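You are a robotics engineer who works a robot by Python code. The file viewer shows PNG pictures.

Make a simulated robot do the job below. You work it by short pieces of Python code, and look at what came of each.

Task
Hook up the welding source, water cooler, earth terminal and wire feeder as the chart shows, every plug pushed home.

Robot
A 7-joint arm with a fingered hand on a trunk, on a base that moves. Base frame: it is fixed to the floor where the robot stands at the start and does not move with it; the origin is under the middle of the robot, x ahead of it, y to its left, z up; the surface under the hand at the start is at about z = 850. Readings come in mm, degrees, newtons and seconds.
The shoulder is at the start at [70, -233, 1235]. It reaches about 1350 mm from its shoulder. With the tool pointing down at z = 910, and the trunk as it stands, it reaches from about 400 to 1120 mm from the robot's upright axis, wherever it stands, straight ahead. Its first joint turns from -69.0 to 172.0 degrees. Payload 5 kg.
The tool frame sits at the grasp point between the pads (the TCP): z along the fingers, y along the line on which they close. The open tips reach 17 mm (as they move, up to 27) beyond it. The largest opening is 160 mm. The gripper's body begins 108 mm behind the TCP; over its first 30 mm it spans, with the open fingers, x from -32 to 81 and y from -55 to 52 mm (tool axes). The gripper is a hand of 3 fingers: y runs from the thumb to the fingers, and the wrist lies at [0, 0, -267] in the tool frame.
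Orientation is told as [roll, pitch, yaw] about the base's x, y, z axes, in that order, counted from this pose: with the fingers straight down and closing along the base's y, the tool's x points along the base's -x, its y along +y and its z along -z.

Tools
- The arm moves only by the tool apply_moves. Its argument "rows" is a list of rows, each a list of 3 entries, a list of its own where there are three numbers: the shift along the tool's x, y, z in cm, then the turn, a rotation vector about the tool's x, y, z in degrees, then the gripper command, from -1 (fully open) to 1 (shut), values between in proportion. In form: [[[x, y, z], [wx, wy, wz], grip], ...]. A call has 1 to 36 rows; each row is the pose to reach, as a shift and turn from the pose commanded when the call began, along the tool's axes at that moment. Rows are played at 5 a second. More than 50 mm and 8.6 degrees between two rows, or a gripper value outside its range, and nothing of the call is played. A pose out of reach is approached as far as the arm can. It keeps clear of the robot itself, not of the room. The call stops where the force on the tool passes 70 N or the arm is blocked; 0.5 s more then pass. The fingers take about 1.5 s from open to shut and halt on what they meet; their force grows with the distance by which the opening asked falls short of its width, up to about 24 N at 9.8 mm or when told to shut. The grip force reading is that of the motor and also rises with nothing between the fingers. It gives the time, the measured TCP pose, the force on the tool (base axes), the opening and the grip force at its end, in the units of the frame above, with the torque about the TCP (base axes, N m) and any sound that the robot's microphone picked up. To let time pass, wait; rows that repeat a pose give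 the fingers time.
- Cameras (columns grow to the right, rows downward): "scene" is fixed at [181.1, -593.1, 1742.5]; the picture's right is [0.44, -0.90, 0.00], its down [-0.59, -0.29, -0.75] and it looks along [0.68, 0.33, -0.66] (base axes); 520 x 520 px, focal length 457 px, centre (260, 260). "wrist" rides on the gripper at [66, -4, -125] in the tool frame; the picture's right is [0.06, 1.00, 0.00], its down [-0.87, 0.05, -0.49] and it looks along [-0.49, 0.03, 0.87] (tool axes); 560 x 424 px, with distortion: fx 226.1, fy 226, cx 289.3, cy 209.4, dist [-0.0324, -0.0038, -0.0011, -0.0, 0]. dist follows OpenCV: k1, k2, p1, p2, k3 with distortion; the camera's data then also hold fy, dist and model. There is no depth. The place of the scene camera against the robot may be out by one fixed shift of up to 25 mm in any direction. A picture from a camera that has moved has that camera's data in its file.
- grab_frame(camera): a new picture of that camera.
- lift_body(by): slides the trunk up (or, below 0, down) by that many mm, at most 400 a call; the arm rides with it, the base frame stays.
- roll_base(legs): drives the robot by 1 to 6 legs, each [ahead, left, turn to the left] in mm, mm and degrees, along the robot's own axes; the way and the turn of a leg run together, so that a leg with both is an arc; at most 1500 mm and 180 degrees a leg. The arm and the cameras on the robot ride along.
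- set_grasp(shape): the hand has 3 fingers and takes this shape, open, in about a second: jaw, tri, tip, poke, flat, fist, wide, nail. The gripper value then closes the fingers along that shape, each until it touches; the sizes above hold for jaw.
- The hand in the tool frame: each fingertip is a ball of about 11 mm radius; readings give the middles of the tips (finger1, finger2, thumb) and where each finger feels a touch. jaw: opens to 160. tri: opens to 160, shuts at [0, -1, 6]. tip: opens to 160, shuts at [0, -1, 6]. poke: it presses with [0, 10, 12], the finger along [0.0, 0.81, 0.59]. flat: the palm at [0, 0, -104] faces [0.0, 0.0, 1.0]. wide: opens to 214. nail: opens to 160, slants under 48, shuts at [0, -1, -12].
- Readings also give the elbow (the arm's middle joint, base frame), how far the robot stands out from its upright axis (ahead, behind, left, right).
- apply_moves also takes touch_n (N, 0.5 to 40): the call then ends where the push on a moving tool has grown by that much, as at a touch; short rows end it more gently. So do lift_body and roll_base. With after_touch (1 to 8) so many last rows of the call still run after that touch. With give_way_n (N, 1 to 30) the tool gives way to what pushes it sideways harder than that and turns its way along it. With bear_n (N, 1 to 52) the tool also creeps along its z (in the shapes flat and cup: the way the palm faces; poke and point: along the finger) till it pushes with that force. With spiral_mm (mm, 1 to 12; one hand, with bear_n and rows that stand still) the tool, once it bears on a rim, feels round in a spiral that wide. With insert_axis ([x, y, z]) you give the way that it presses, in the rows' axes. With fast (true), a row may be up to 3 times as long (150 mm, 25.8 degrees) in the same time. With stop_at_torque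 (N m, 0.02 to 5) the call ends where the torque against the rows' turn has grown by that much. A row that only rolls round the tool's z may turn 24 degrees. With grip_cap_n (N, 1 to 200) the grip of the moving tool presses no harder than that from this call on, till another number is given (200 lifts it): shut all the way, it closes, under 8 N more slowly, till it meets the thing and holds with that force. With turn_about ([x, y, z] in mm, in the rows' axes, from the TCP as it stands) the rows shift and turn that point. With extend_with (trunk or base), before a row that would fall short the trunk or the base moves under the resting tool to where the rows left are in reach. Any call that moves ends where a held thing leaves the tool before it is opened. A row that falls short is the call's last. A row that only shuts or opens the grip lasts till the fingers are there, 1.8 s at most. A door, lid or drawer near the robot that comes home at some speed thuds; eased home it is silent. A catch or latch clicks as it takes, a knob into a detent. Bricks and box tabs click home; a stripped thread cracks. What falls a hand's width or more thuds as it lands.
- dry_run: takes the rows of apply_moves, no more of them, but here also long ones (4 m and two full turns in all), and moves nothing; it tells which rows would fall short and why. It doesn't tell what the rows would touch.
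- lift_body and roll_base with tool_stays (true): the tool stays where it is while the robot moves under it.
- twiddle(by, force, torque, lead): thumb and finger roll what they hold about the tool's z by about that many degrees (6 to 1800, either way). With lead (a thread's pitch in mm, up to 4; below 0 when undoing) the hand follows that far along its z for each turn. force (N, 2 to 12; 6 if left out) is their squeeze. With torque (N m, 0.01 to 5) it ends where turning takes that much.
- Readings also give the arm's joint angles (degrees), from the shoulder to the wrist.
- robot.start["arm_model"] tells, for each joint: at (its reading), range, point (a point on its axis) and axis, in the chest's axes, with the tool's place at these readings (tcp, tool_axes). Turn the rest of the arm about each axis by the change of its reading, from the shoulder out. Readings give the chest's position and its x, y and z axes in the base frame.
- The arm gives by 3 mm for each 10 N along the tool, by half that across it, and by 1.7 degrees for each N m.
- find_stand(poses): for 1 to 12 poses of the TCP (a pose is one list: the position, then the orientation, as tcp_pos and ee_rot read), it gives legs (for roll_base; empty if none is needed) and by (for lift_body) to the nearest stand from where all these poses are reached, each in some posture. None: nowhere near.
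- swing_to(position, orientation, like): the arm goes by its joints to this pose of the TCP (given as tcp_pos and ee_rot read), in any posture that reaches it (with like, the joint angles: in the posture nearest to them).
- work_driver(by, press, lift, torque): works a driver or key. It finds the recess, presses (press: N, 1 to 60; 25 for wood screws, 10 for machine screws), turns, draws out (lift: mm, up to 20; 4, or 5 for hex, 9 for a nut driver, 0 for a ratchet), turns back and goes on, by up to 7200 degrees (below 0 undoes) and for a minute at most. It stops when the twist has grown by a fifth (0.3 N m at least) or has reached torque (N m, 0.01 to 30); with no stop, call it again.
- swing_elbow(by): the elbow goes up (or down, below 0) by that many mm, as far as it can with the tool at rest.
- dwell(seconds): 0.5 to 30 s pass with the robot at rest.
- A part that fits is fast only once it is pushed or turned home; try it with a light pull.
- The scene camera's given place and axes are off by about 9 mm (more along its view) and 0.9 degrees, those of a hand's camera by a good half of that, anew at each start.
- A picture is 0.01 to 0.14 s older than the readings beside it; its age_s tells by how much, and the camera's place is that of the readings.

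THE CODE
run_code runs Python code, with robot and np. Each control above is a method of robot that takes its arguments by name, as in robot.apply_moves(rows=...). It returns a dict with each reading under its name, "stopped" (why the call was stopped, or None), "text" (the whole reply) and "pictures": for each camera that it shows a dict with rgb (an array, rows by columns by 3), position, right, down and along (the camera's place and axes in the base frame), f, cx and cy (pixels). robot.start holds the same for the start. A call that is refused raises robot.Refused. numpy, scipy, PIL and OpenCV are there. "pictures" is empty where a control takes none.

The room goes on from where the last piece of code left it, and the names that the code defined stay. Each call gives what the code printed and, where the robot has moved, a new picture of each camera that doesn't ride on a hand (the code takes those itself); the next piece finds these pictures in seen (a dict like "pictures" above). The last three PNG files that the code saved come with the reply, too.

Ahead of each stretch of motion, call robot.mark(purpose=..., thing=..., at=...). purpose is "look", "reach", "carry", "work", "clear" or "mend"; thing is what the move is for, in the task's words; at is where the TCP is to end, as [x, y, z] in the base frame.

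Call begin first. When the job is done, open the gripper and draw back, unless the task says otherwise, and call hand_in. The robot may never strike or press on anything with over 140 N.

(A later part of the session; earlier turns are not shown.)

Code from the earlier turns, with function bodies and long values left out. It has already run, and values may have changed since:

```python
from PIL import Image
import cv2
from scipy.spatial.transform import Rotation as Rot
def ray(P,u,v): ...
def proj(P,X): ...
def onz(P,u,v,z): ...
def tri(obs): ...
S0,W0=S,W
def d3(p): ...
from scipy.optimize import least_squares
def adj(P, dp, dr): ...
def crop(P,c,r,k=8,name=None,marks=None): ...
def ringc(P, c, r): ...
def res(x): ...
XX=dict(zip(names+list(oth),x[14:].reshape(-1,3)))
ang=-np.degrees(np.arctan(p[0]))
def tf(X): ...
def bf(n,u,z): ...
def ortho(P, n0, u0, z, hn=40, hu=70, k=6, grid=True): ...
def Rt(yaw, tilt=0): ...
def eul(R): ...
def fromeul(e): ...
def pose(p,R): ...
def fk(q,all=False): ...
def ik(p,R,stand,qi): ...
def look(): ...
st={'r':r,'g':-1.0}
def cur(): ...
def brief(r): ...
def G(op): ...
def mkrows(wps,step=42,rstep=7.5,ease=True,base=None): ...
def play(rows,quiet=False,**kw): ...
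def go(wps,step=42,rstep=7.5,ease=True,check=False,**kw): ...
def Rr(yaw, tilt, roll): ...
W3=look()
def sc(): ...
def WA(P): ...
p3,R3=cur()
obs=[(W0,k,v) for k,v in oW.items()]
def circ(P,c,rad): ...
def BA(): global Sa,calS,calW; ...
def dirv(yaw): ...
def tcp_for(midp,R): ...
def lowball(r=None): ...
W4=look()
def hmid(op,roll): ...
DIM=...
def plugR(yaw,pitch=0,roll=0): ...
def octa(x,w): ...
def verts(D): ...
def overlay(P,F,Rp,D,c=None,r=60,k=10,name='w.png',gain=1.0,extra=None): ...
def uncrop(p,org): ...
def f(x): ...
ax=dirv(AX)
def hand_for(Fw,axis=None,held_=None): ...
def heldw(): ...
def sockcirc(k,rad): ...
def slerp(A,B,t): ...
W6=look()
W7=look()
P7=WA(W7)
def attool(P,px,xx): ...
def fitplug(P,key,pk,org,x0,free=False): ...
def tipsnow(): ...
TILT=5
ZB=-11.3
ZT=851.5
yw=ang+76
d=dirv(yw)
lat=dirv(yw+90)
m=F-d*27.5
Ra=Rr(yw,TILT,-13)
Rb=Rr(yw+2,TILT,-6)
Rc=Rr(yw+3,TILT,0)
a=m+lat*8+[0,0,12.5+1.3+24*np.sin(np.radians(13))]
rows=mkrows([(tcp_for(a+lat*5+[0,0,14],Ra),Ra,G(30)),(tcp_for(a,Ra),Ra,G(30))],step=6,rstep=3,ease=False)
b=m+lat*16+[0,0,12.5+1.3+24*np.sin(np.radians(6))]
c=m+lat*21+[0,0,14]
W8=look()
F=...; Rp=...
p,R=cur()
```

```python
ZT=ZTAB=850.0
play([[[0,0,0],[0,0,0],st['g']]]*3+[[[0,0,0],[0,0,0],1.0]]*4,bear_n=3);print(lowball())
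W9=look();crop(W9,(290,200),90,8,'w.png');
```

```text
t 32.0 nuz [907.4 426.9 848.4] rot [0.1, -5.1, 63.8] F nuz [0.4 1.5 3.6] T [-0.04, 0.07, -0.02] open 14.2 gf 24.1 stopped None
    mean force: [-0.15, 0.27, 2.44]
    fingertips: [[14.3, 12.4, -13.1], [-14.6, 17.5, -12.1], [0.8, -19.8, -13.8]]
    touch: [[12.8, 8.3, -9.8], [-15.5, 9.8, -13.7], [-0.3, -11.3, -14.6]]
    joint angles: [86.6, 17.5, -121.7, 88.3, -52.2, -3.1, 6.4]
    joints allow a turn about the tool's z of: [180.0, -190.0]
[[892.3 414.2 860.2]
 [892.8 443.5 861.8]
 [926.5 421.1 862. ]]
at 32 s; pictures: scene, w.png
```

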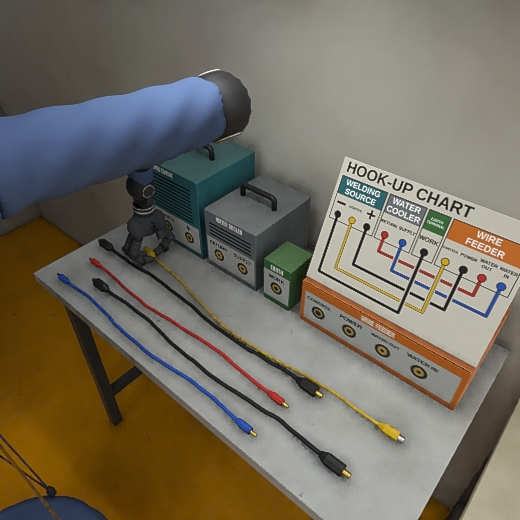

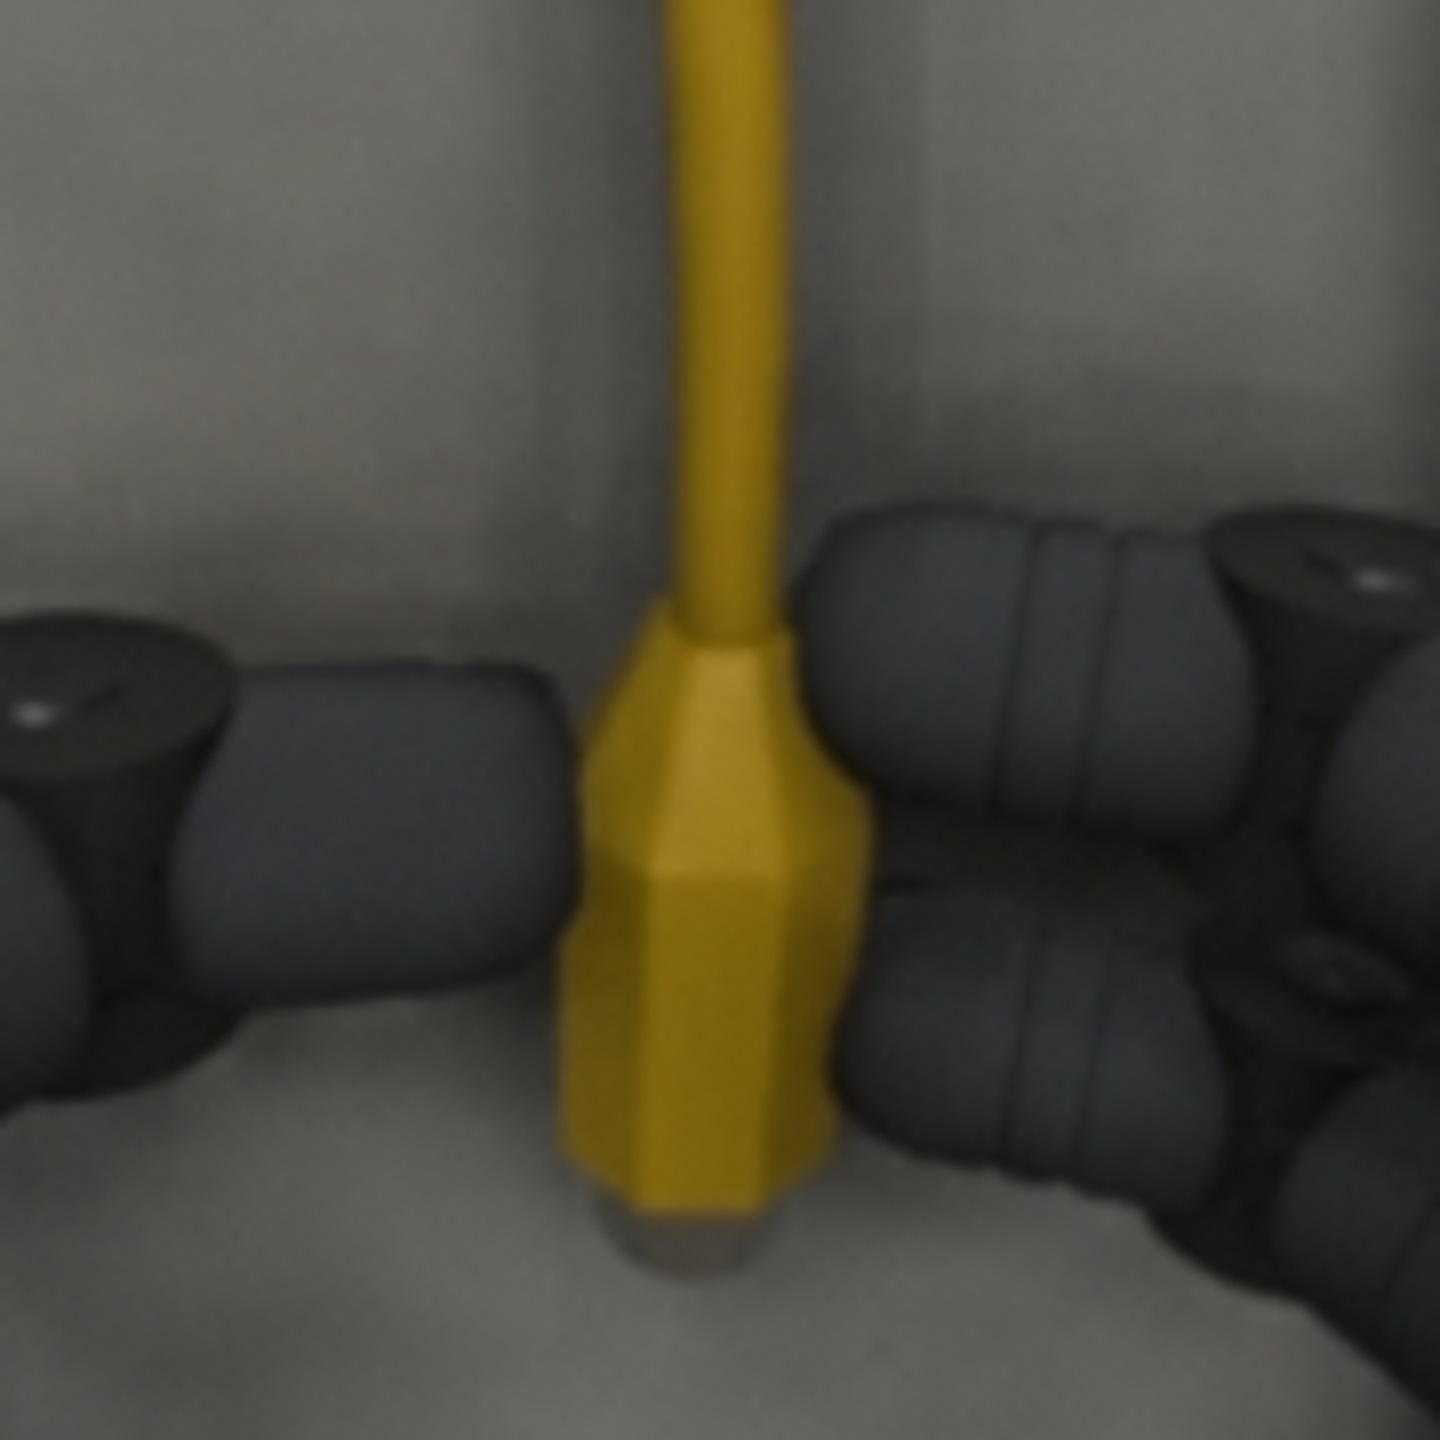

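```python
lu=np.array([-ax[1],ax[0],0]);ez=np.array([0,0,1.])
from scipy.ndimage import map_coordinates, gaussian_filter
def panel(P,c,h=26,k=10):
    a,b=np.meshgrid(h-(np.arange(2*h*k)+.5)/k,h-(np.arange(2*h*k)+.5)/k)
    q=proj(P,(c+a[...,None]*lu+b[...,None]*ez).reshape(-1,3)).reshape(*a.shape,2).astype(np.float32)
    return cv2.remap(P['rgb'],q[...,0],q[...,1],cv2.INTER_CUBIC)
def sockmeas(P,key,h=26,k=10,rb=None,arc=None):
    c=XX[key].copy();img=panel(P,c,h,k);f=img.astype(float)
    br=gaussian_filter(f[...,0]*.7+f[...,1]*.3,1.5);yel=gaussian_filter(f[...,0]-f[...,2],2)
    cc=np.array([h*k-.5]*2);rad=12.5*k
    for it in range(3):
        ps=[];w=(3.5,2.2,1.8)[it]*k
        for t in np.linspace(0,2*np.pi,72,endpoint=False):
            if arc and not arc(np.degrees(t)):continue
            rr=np.arange(rad-w,rad+w);dv=np.array([np.cos(t),-np.sin(t)]);q=cc+rr[:,None]*dv
            v=map_coordinates(br,[q[:,1],q[:,0]],order=1);g=-np.gradient(v);i=np.argmax(g)
            qi=cc+(rr[i]-1.5*k)*dv
            if 0<i<len(rr)-1 and map_coordinates(yel,[[qi[1]],[qi[0]]],order=1)[0]>14 and v[0:i].max()-v[i:].min()>20:ps.append(q[i])
        ps=np.array(ps)
        s=least_squares(lambda x:np.r_[np.linalg.norm(ps-x[:2],axis=1)-x[2],(x[2]-(rb or 12.5)*k)*(3 if rb else .1)],[*cc,rad],loss='cauchy',f_scale=2);cc=s.x[:2];rad=s.x[2]
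    du,dz=h-(cc[0]+.5)/k,h-(cc[1]+.5)/k
    for q in ps:cv2.circle(img,tuple(int(v) for v in q),1,(0,255,0),-1)
    cv2.circle(img,tuple(int(v) for v in cc),2,(255,0,0),-1)
    print(key,'du,dz',round(du,2),round(dz,2),'r',round(rad/k,2),len(ps))
    return c+du*lu+dz*ez,img
ims=[];obs=[o for o in obs if o[0] is not W3]
for P,k in ((W3,'plus'),(W3,'minus'),(W4,'plus'),(W4,'ctl'),(W4,'minus'),(W6,'ctl'),(W7,'plus'),(W7,'minus')):
    c,im=sockmeas(WA(P),k);ims.append(im);obs.append((P,k,proj(WA(P),c)))
Image.fromarray(np.vstack([np.hstack(ims[:4]),np.hstack(ims[4:])])).save('c.png')
st['ztsig']=.3;BA()
```

```text
plus du,dz 0.6 -0.05 r 12.67 72
minus du,dz -0.69 1.24 r 12.79 65
plus du,dz -0.57 0.39 r 12.66 72
ctl du,dz -0.02 0.7 r 12.73 72
minus du,dz -0.44 0.94 r 12.79 72
ctl du,dz 1.1 -1.42 r 12.86 72
plus du,dz -0.87 0.18 r 12.55 72
minus du,dz -2.35 0.61 r 12.8 72
cost 14.7 [-10.641, 0.943, -14.098, 0.87, 0.207, -0.168, -2.757, -0.063, 1.227, 0.31, 0.565, -0.565, 910.325, 0.039, 1003.044, -0.005]
[[0.13, -0.03, 0.11, 0.03, 0.08, 0.08], [0.04, 0.02, -0.06, -0.0, -0.01, 0.02], [-0.11, 0.27, 0.03, -0.1, -0.04, -0.11], [0.11, -0.43, -0.3, 0.08, 0.03, -0.02], [0.15, -0.08, 0.53, 0.06, 0.04, 0.0], [-0.42, 0.23, -0.15, -0.04, -0.06, 0.01], [0.5, 0.22, 0.09, -0.03, 0.07, -0.04]]
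minus [1000.4  538.1  910.4]
ctl [1000.8  442.8  910.4]
plus [1001.2  347.7  910.3]
ret [1001.9  222.4  910.3]
sup [1002.3  132.4  910.3]
work [1003.    12.   910.3]
fctl [1003.7 -123.3  910.3]
power [1004.2 -213.6  910.3]
wout [1004.6 -303.5  910.3]
win [1005.  -393.6  910.3]
at 32 s; pictures: none, as the robot has not moved
```

```python
AX=ang+0.28;ax=dirv(AX);lu=np.array([-ax[1],ax[0],0])
F,Rp=fitplug(WA(W9),'y',[('b',2,(652,876)),('b',1,(783,878)),('f',2,(637,1212)),('f',1,(760,1215)),('f',3,(563,1155)),('f',0,(835,1165)),('b',0,(870,835)),('t',2,(700,648)),('t',1,(752,650))],(200,110,8),[912,448,ang+79],free=True)
p,R=cur();held={'F':R.T@(F-p),'R':R.T@Rp,'D':DIM['y']};print(held['F'],held['R'][:,0]*100)
pe,Re=hand_for(XX['ctl']-ax*(12+15));print(tf(pe),eul(Re))
robot.mark(purpose='carry',thing='yellow control lead, plug for the welding source CONTROL socket',at=hand_for(XX['ctl'])[0].round().tolist())
go([(p+bf(0,0,18),R,1.0),(bf(912,436,893),slerp(R,Re,.55)),(pe,Re)],step=14,rstep=6)
def show(key,gain=1.0):
    global Wl,Sl
    Wl=look();F,Rp=heldw();print('face',tf(F),'to socket',np.array([ax,lu,ez])@(XX[key]-F))
    overlay(WA(Wl),F,Rp,held['D'],c=(290,205),r=70,k=10,extra=[sockcirc(key,held['D']['dp']/2),sockcirc(key,12.7)],gain=gain)
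show('ctl')
```

```text
face n,u [913.  451.1] yaw rel 80.8 roll 0.3 [31.7 21.  13.5  8. ] res [-0.2  0.   0.   0.4  0.4  0.3 -0.5  0.4  0.2 -0.3 -0.2 -0.4  0.1 -0.5  0.1 -0.   0.1  0.   0. ]
[-25.8  -0.8  -9.9] [-99.5   3.4   8.9]
[949.  444.3 898.2] [  0.   -5.1 -16.7]
t 35.9 nuz [947.1 444.4 898.9] rot [-0.2, -5.2, -16.5] F nuz [ 0.1 -0.2 -0.6] T [0.02, -0.02, 0.05] open 14.0 gf 24.2 stopped None
    fingertips: [[14.5, 12.3, -13.0], [-14.6, 17.5, -12.1], [-0.3, -19.9, -13.8]]
    touch: [[12.1, 4.5, -12.9], [-16.1, 10.1, -13.0], [0.0, -12.2, -12.9]]
    joint angles: [82.8, 16.4, -108.1, 83.1, -68.8, -10.0, 83.1]
    joints allow a turn about the tool's z of: [90.0, -270.0]
face [971.9 442.9 911.1] to socket [28.9 -0.2 -0.7]
at 36 s; pictures: scene, w.png
```

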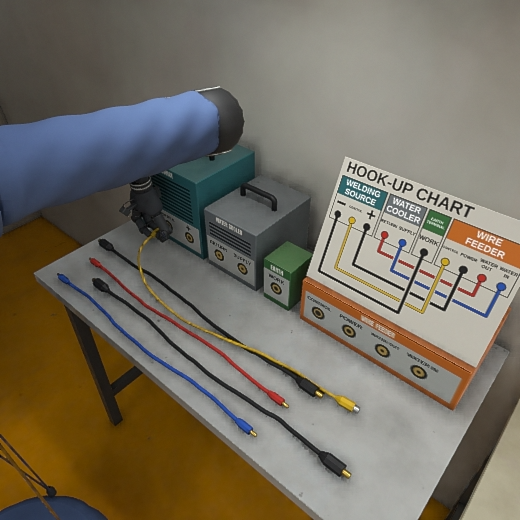

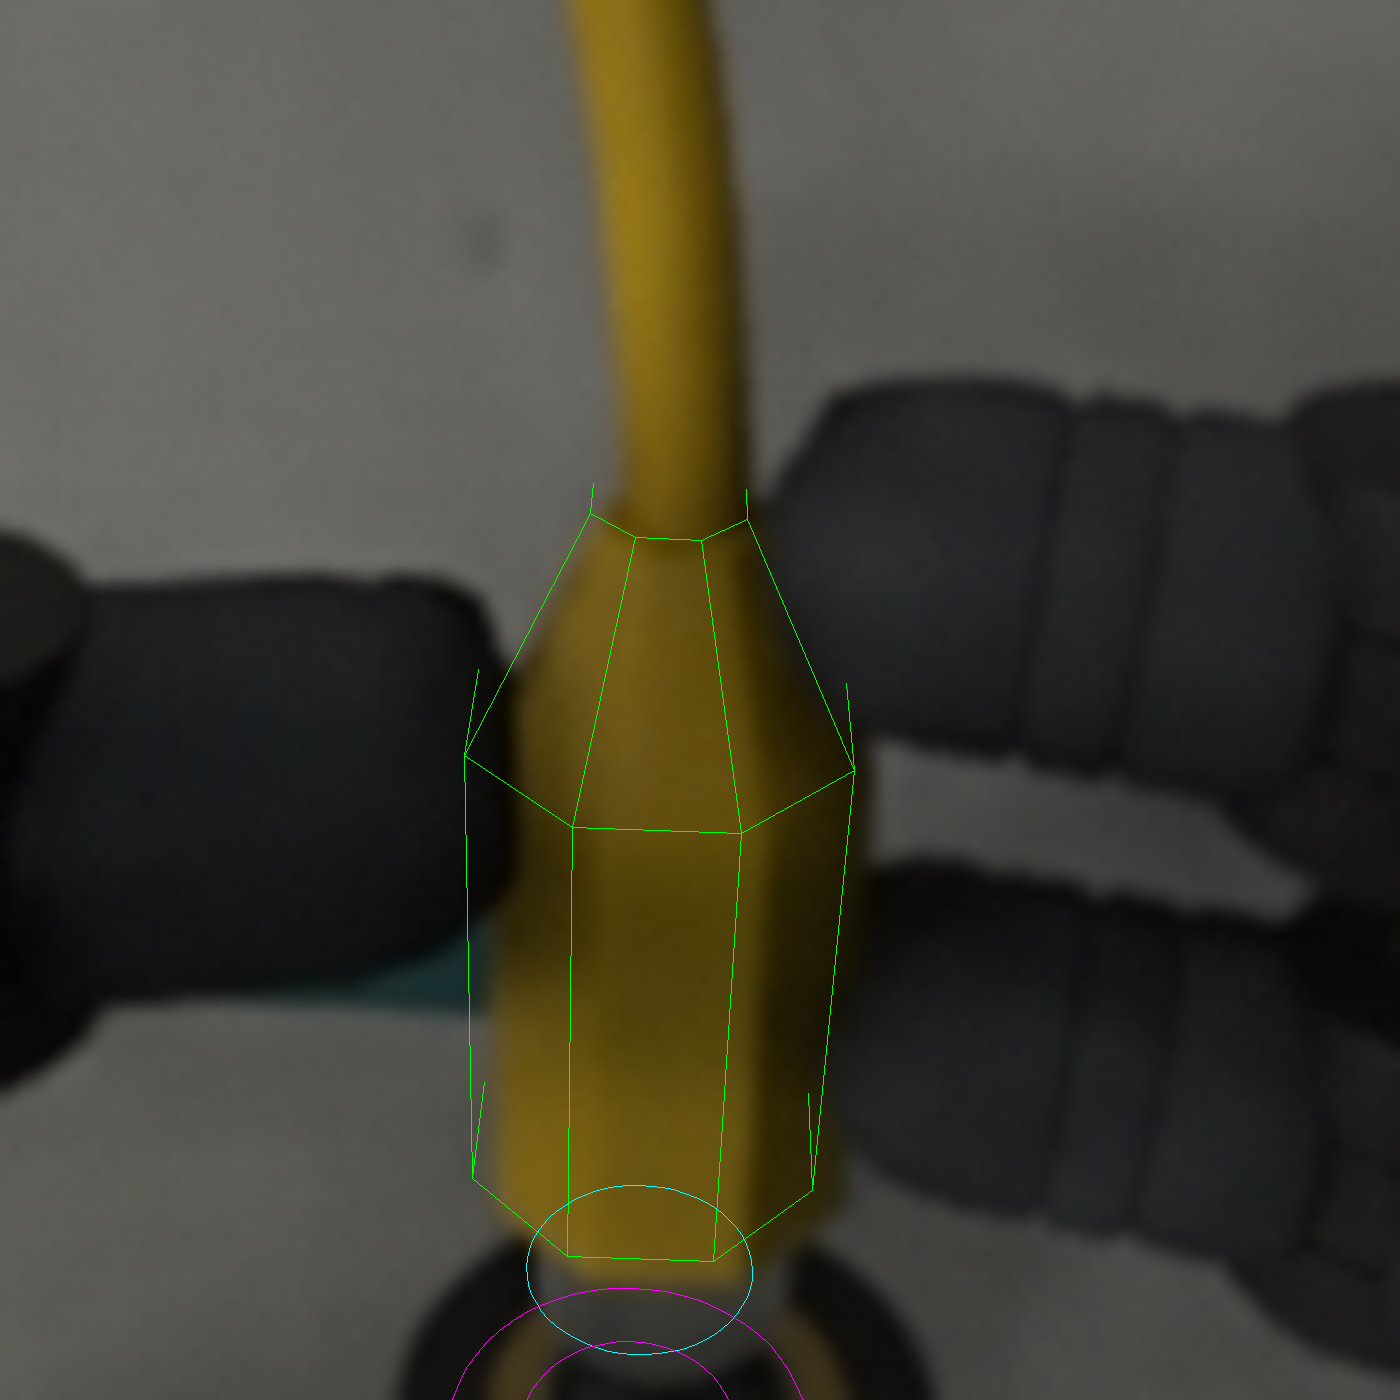

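```python
def camintool(P,p,R):
    return R.T@(P['position']-p),np.degrees(Rot.from_matrix(R.T@np.stack([P['right'],P['down'],P['along']],1)).as_rotvec())
np.set_printoptions(precision=2)
print(camintool(W0,np.array(robot.start['tcp_pos']),fromeul(robot.start['ee_rot'])))
print(camintool(W3,p3,R3));print(camintool(W9,p,R));print(camintool(Wl,*cur()))
W10=look();print(camintool(W10,*cur()))
for P in (Wl,W10):c,im=sockmeas(WA(P),'ctl',rb=12.7,arc=lambda t:t<200 or t>340)
F,Rp=heldw();overlay(WA(W10),F,Rp,held['D'],c=(290,240),r=80,k=8,extra=[sockcirc('ctl',7.5),sockcirc('ctl',12.7)]);
Image.fromarray(W10['rgb']).resize((1680,1272),Image.LANCZOS).save('c.png')
```

```text
(array([  66.4 ,   -3.18, -124.81]), array([-23.39, -22.3 ,  84.25]))
(array([  65.91,   -2.73, -125.03]), array([-23.58, -22.44,  84.46]))
(array([  67.22,   -4.43, -125.08]), array([-23.53, -21.99,  84.28]))
(array([  65.94,   -2.04, -124.08]), array([-23.56, -22.16,  84.38]))
(array([  65.39,   -3.23, -123.83]), array([-23.45, -22.2 ,  84.81]))
ctl du,dz 2.77 -2.07 r 12.81 43
ctl du,dz 1.05 -2.01 r 12.85 43
at 40 s; pictures: w.png, c.png
```

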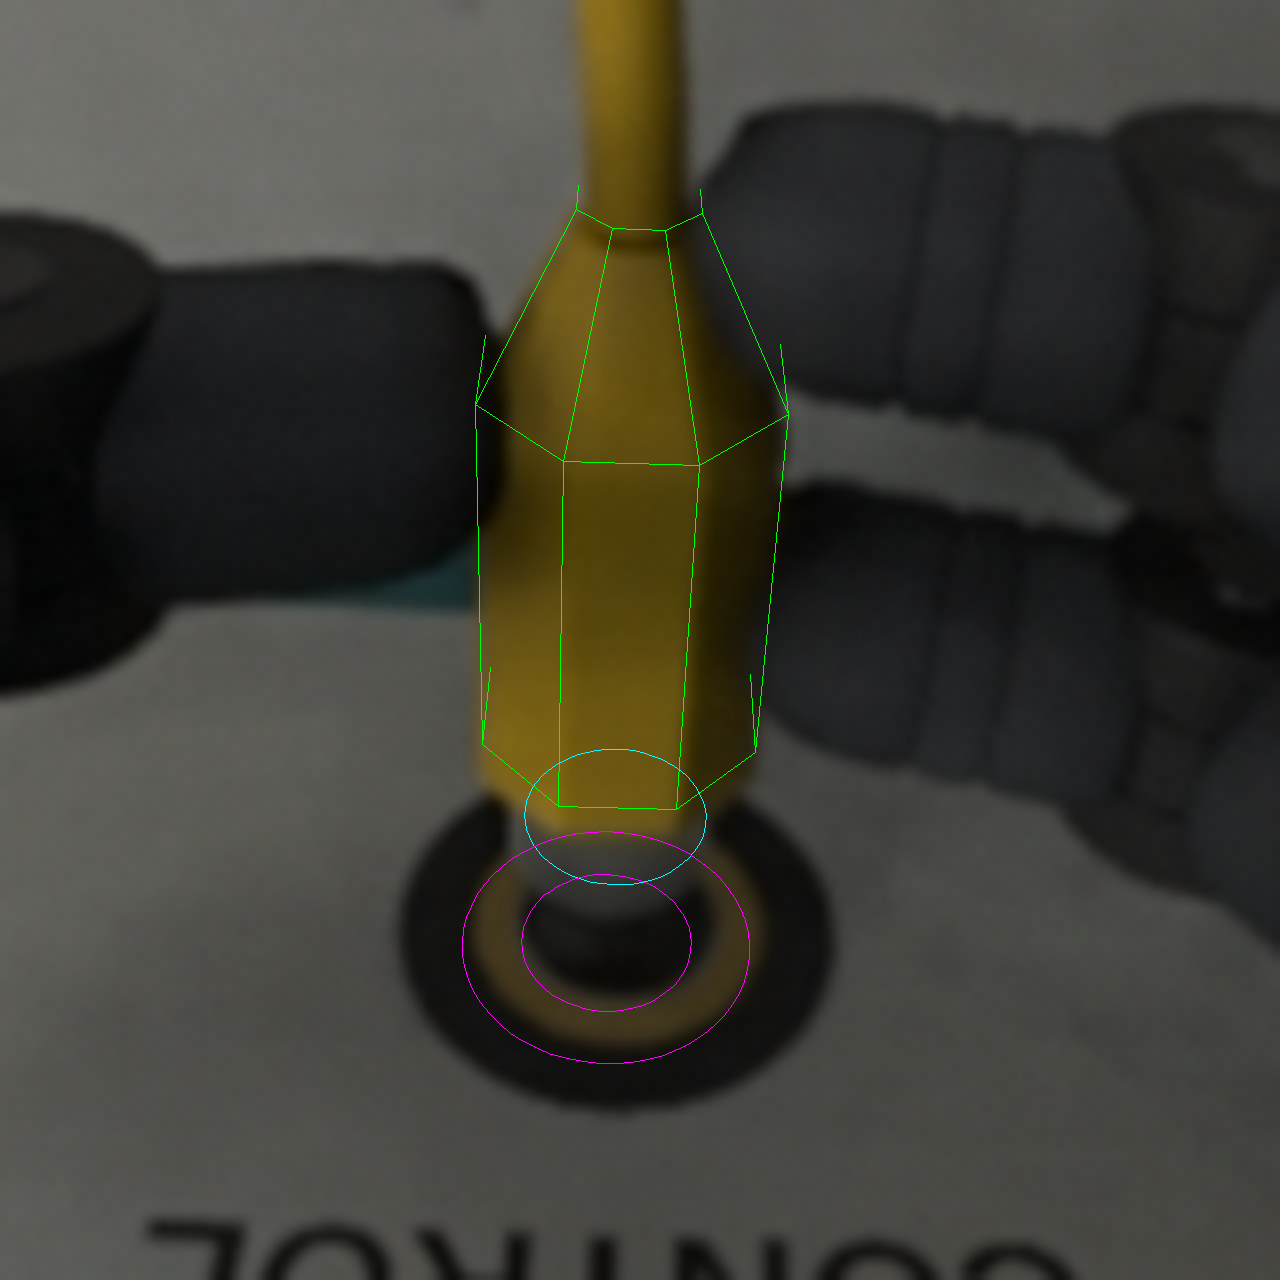

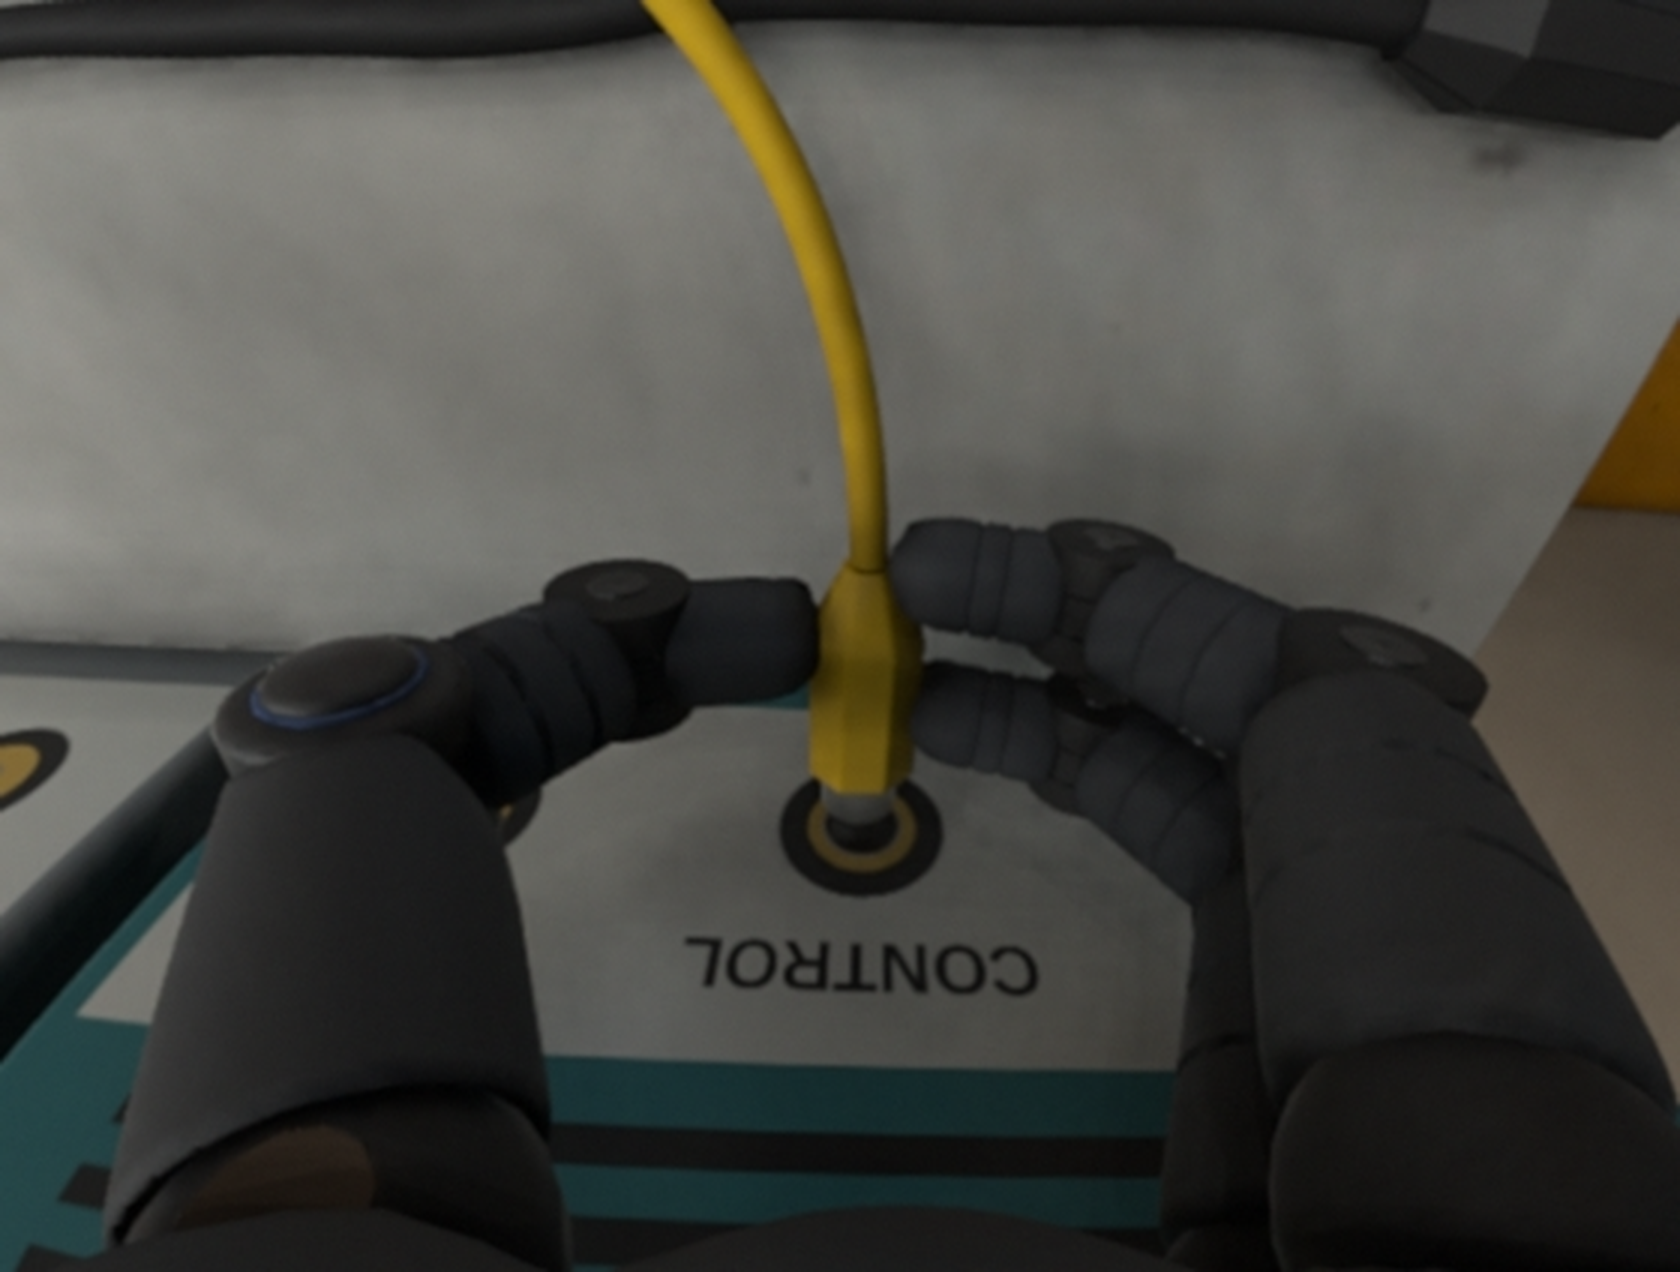

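```python
np.set_printoptions(precision=1)
CP=np.array([66.2,-3.5,-124.7]);CR=Rot.from_rotvec(np.radians([-23.5,-22.2,84.35])).as_matrix()
def mount(P,p,R):
    Q=dict(P);A=R@CR;Q.update(position=p+R@CP,right=A[:,0],down=A[:,1],along=A[:,2]);return WA(Q)
def fuse(P,p,R):
    A=np.stack([P['right'],P['down'],P['along']],1);Rc=Rot.from_matrix(A@CR.T).as_matrix()
    Rm=slerp(R,Rc,.5);return (p+P['position']-Rm@CP)/2,Rm
def cur():
    if st.get('pose_for') is st['r']:return st['pose']
    r=st['r'];return np.array(r['tcp_pos'],float),fromeul(r['ee_rot'])
def view():
    P=look();r=st['r'];st['pose']=fuse(P,np.array(r['tcp_pos'],float),fromeul(r['ee_rot']));st['pose_for']=r
    st['V']=mount(P,*st['pose']);return st['V']
p9,R9=fuse(W9,p,R)
F,Rp=fitplug(mount(W9,p9,R9),'y',[('b',2,(652,876)),('b',1,(783,878)),('f',2,(637,1212)),('f',1,(760,1215)),('f',3,(563,1155)),('f',0,(835,1165)),('b',0,(870,835)),('t',2,(700,648)),('t',1,(752,650))],(200,110,8),[912,448,ang+79],free=True)
held={'F':R9.T@(F-p9),'R':R9.T@Rp,'D':DIM['y']};print(held['F'])
def show(key,gain=1.0,meas=True):
    V=view();F,Rp=heldw();B=np.array([ax,lu,ez]);c=XX[key]
    if meas:c,_=sockmeas(V,key,rb=12.75,arc=lambda t:t<200 or t>340)
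    st['c']=c
    print('face',tf(F),'to socket (map)',B@(XX[key]-F),'(picture)',B@(c-F),'axis',B@Rp[:,0]*57.3)
    overlay(V,F,Rp,held['D'],c=(290,232),r=70,k=9,extra=[sockcirc(key,held['D']['dp']/2)+c-XX[key],sockcirc(key,12.7)+c-XX[key]],gain=gain)
show('ctl')
```

```text
face n,u [913.  451.8] yaw rel 80.8 roll 0.2 [31.7 21.  13.5  8. ] res [-0.3  0.   0.   0.4  0.4  0.3 -0.5  0.4  0.2 -0.3 -0.2 -0.4  0.1 -0.5  0.1 -0.   0.1  0.   0. ]
[-27.   -0.4  -9.7]
ctl du,dz 1.38 -1.68 r 12.84 43
face [973.6 443.3 910.6] to socket (map) [27.2 -0.6 -0.2] (picture) [27.2  0.8 -1.9] axis [57.3 -0.1  0.1]
at 43 s; pictures: w.png
```

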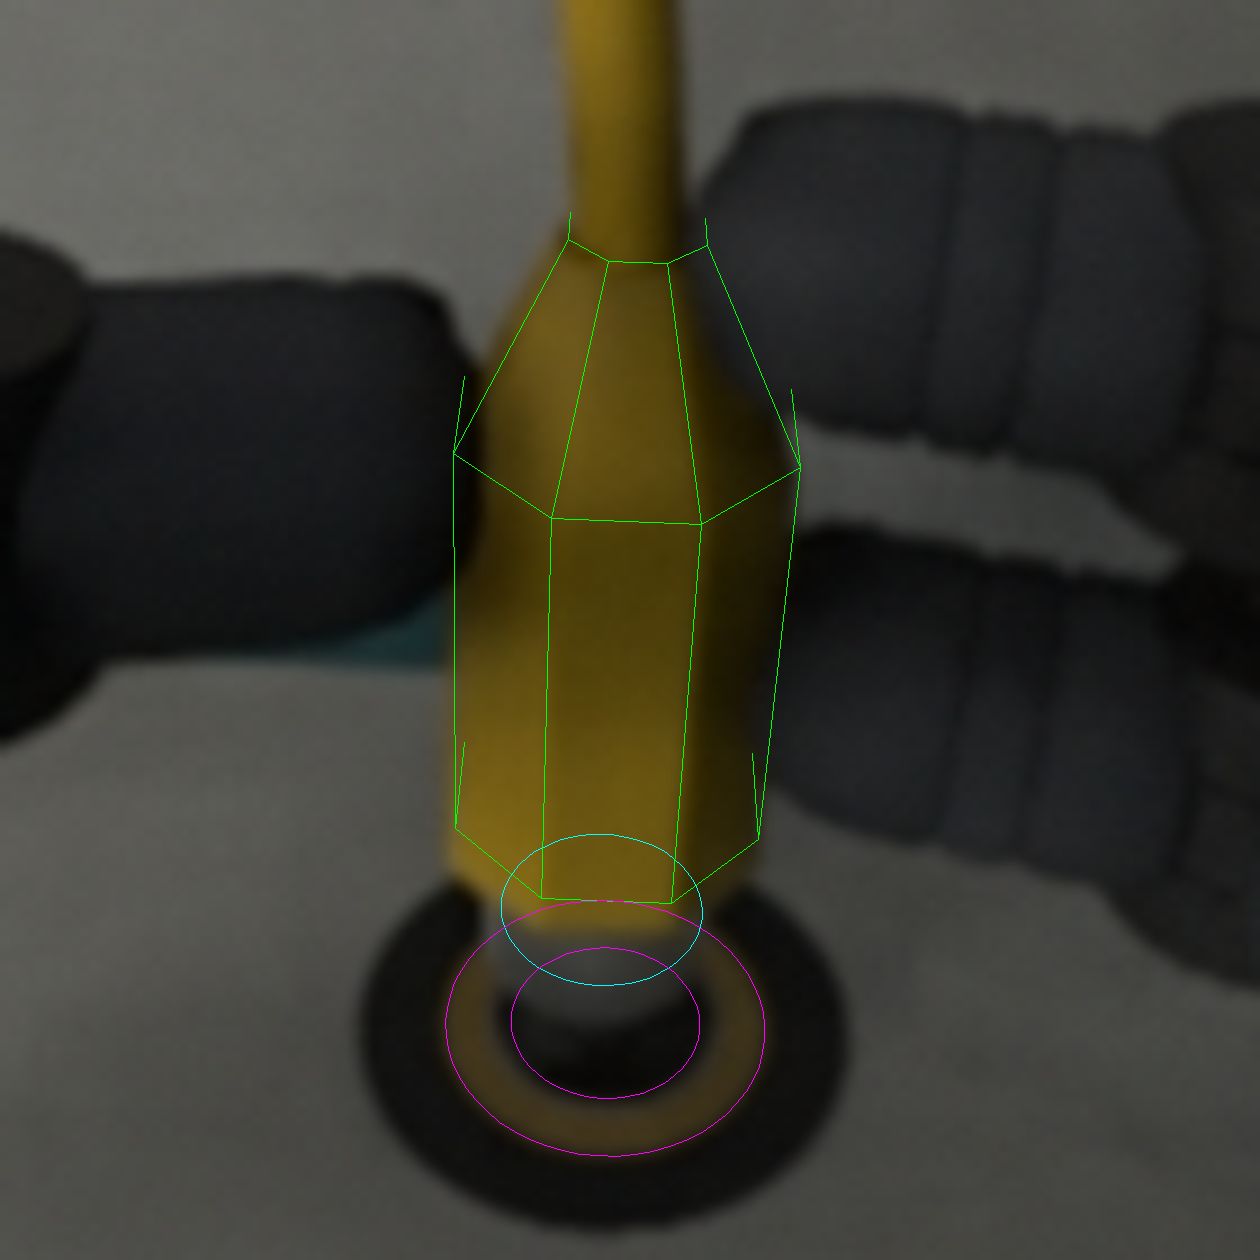

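```python
def pitched(h,a,s0=27):
    Rn=h['R']@Rot.from_euler('y',-a,degrees=True).as_matrix()
    return dict(h,R=Rn,F=h['F']-h['R'][:,0]*s0+Rn[:,0]*s0)
def frontpitch(V,h0):
    p,R=cur();D=h0['D'];aa=np.arange(-10,16,.25);pts_=[]
    for a in aa:
        h=pitched(h0,a);pts_.append([p+R@(h['F']+h['R']@[0,y,D['w']/2]) for y in (-2,0,2)])
    q=proj(V,np.reshape(pts_,(-1,3)));im=V['rgb'].astype(float)
    c=np.stack([map_coordinates(im[...,i],[q[:,1],q[:,0]],order=1) for i in range(3)],1).reshape(len(aa),3,3).mean(1)
    w=np.ones(8)/8;cs=np.stack([np.convolve(c[:,i],w,'same') for i in range(3)],1)
    g=np.linalg.norm(np.gradient(cs,axis=0),axis=1);g[:6]=0;g[-6:]=0
    i=np.argmax(g);j=np.arange(max(i-6,0),min(i+7,len(g)));ww=np.clip(g[j]-.6*g[i],0,None)
    return float(aa[j]@ww/ww.sum())
held0=dict(held);held0['D']=DIM['y'];DIM['y'].update(dp=16,Lp=13)
V=view();a=frontpitch(V,held0);held=pitched(held0,a);print('pitch',a)
c,_=sockmeas(V,'ctl',rb=12.75,arc=lambda t:t<200 or t>340);c=c+ez*(XX['ctl']-c)[2]*.4
overlay(V,*heldw(),held['D'],c=(290,232),r=70,k=9)
p,R=cur();Rn=Rot.from_rotvec(lu*np.radians(min(a*.4,2))).as_matrix()@R
tip=held['F']+held['R'][:,0]*held['D']['Lp']
robot.mark(purpose='work',thing='yellow plug into the welding source CONTROL socket',at=(c+ax*13-Rn@tip).round().tolist())
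go([(c-ax*5-Rn@tip,Rn)],step=6,ease=False)
go([(c+ax*11-Rn@tip,Rn)],step=2.5,ease=False,touch_n=5)
p,R=cur();print('tip depth',np.array([ax,lu,ez])@(p+R@tip-c))
V=view();a=frontpitch(V,held0);print('pitch',a);crop(V,(290,232),70,9,'c.png');
```

```text
pitch 8.842373271818875
ctl du,dz 1.39 -1.76 r 12.9 43
t 43.5 nuz [956.1 445.  892.9] rot [-0.1, -3.6, -16.6] F nuz [ 0.2 -0.1 -0.1] T [-0.01, -0.03, 0.06] open 12.9 gf 23.7 stopped None
    fingertips: [[14.5, 12.3, -13.0], [-14.6, 17.5, -12.1], [-0.1, -19.5, -13.3]]
    touch: [[12.2, 4.8, -13.1], [-14.8, 10.0, -13.2], [0.0, -10.6, -13.2]]
    joint angles: [82.3, 16.0, -107.9, 80.3, -68.7, -7.9, 81.0]
    joints allow a turn about the tool's z of: [100.0, -270.0]
t 44.5 nuz [957.9 446.1 891.2] rot [-0.1, -3.6, -16.5] F nuz [-1.5 -0.7 -0.6] T [-0.03, -0.01, 0.05] open 12.8 gf 24.3 stopped stopped in row 3: the force on the tool changed by as much as was asked; the commanded pose now lies on the row's line, as far along as the tool got
    fingertips: [[14.5, 12.3, -13.0], [-15.1, 17.4, -12.4], [-0.1, -19.5, -13.3]]
    touch: [[12.1, 4.9, -13.1], [-15.1, 10.2, -13.1], [0.3, -11.2, -13.1]]
    joint angles: [82.3, 16.0, -107.8, 80.2, -68.6, -7.9, 80.7]
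    joints allow a turn about the tool's z of: [100.0, -270.0]
    stopped in row 3: the force on the tool changed by as much as was asked; the commanded pose now lies on the row's line, as far along as the tool got
tip depth [-3.8  1.  -0.9]
pitch 8.945028519010458
at 44 s; pictures: scene, w.png, c.png
```

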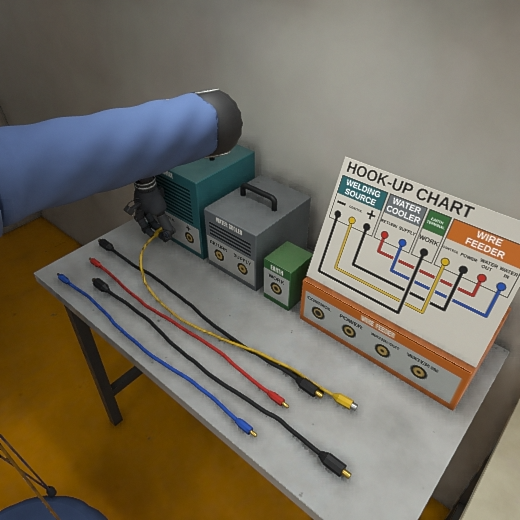

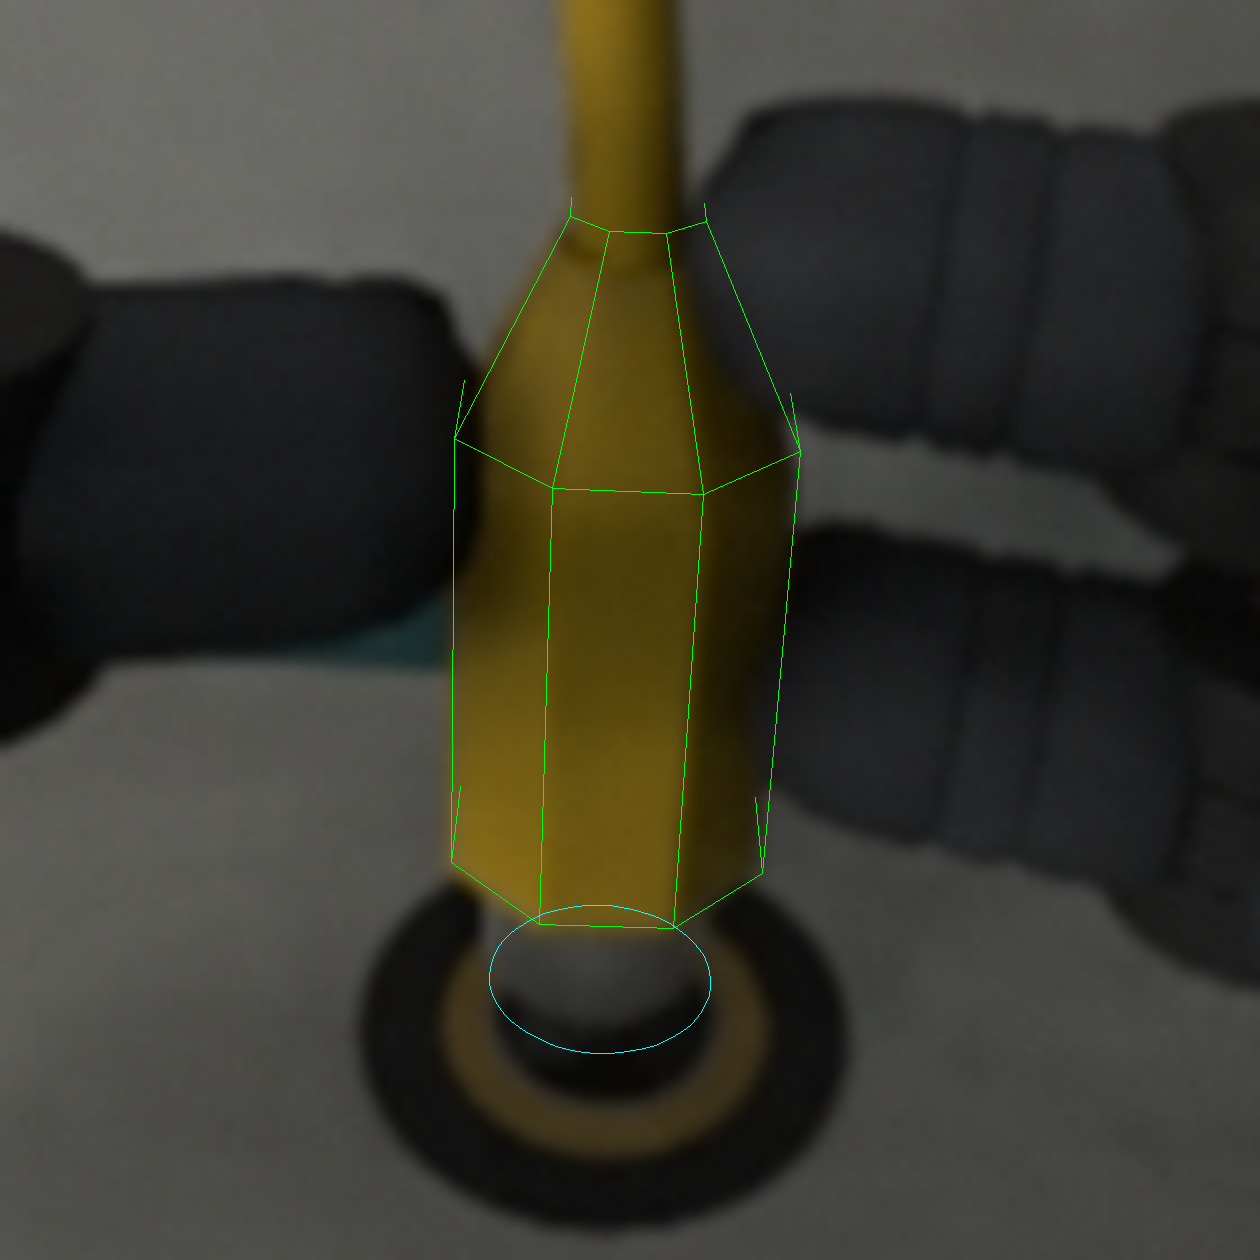

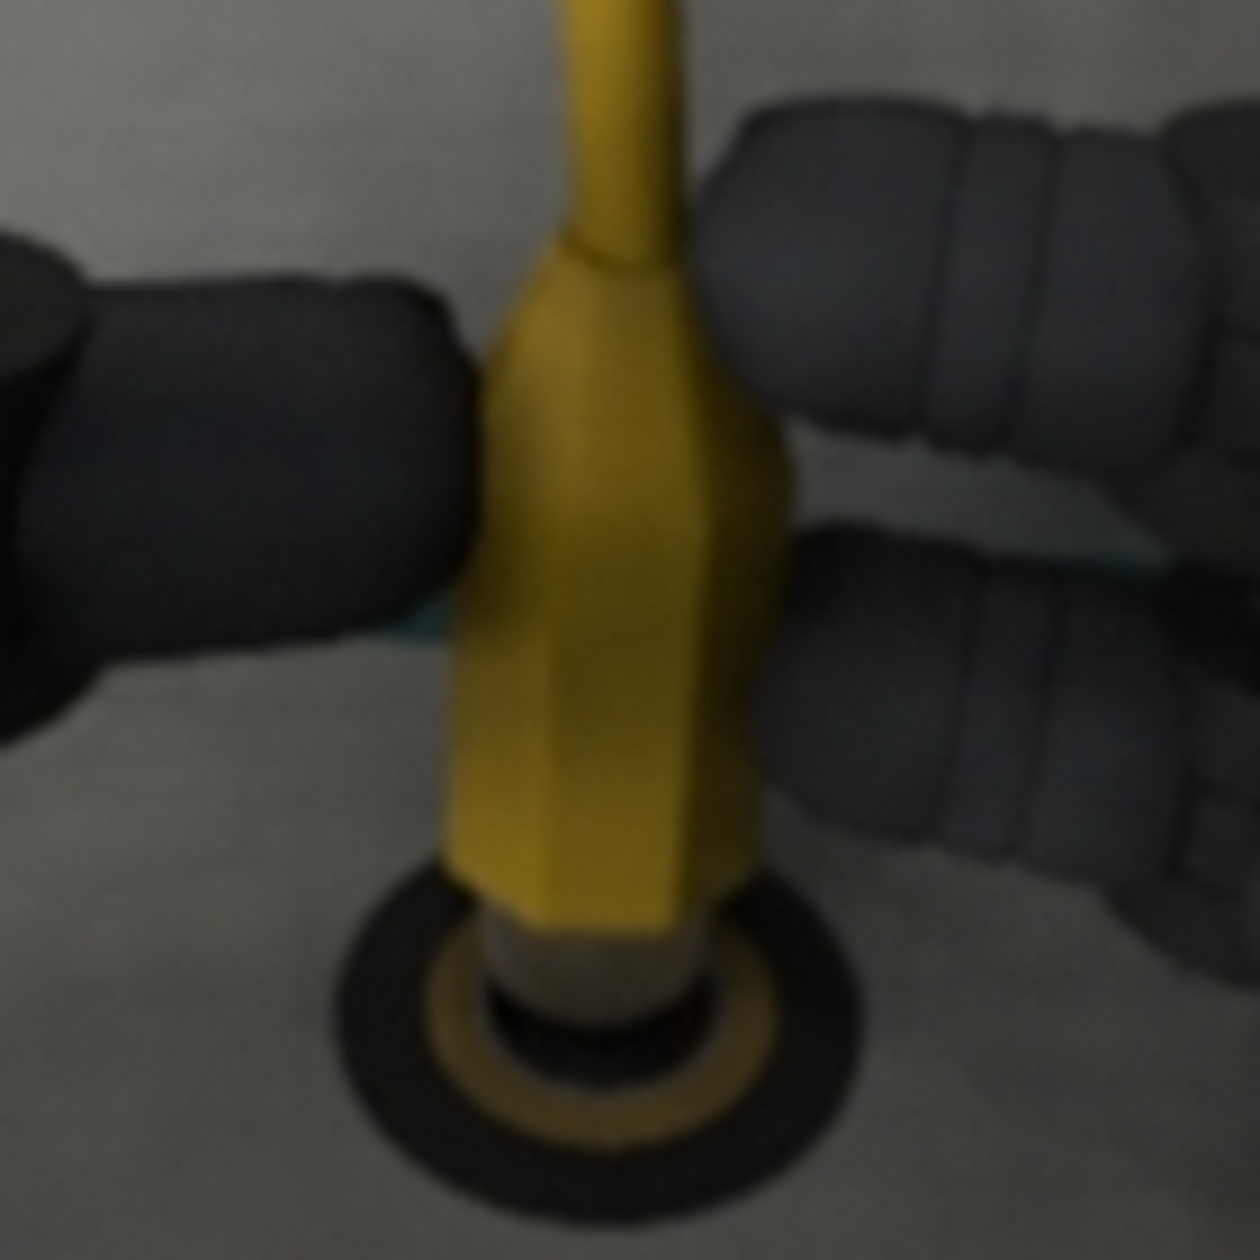

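```python
held=pitched(held0,5.0);held['F']=held['F']+held['R'][:,0]*1.2
p,R=cur()
go([(p+ez*3.7-ax*.6-lu*.3,R)],step=4,ease=False)
def press(force=20,sp=3,n=3):
    p,R=cur();kw=dict(bear_n=force,insert_axis=(R.T@ax).round(4).tolist())
    if sp:kw['spiral_mm']=sp
    return play([[[0,0,0],[0,0,0],st['g']]]*n,**kw)
press(18,3)
V=view();F,Rp=heldw();print('face to socket',np.array([ax,lu,ez])@(XX['ctl']-F));crop(V,(290,232),70,9,'c.png');
```

```text
t 45.0 nuz [956.8 445.2 896.4] rot [-0.4, -3.2, -16.9] F nuz [ 0.5 -0.1  1.1] T [0.01, -0.01, 0.07] open 12.8 gf 23.7 stopped None
    fingertips: [[14.5, 12.3, -13.0], [-15.1, 17.4, -12.4], [-0.1, -19.5, -13.3]]
    touch: [[12.3, 4.6, -13.8], [-15.3, 9.9, -12.5], [0.2, -10.1, -13.2]]
    joint angles: [82.5, 15.9, -107.6, 80.1, -69.3, -7.4, 81.1]
    joints allow a turn about the tool's z of: [100.0, -270.0]
t 51.1 nuz [967.3 445.6 896.3] rot [-0.2, -7.5, -17.5] F nuz [-4.3 -0.5 -0.3] T [0.0, -0.01, 0.12] open 12.4 gf 23.4 stopped stopped in row 3: it sank and bears again, or is held from two sides; the commanded pose is now the measured one
    mean force: [-7.33, 2.21, -1.38]
    fingertips: [[14.5, 12.3, -13.0], [-15.1, 17.4, -12.4], [-0.1, -19.5, -13.3]]
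    touch: [[12.5, 4.6, -12.1], [-14.9, 11.3, -11.9], [0.2, -11.1, -13.1]]
    joint angles: [82.4, 15.9, -107.8, 81.3, -68.6, -12.0, 82.7]
    joints allow a turn about the tool's z of: [90.0, -270.0]
    the tool went since the first touch: [5.3, -0.8, -0.3]
    stopped in row 3: it sank and bears again, or is held from two sides; the commanded pose is now the measured one
face to socket [ 7.5 -1.8 -0.6]
at 51 s; pictures: scene, c.png
```

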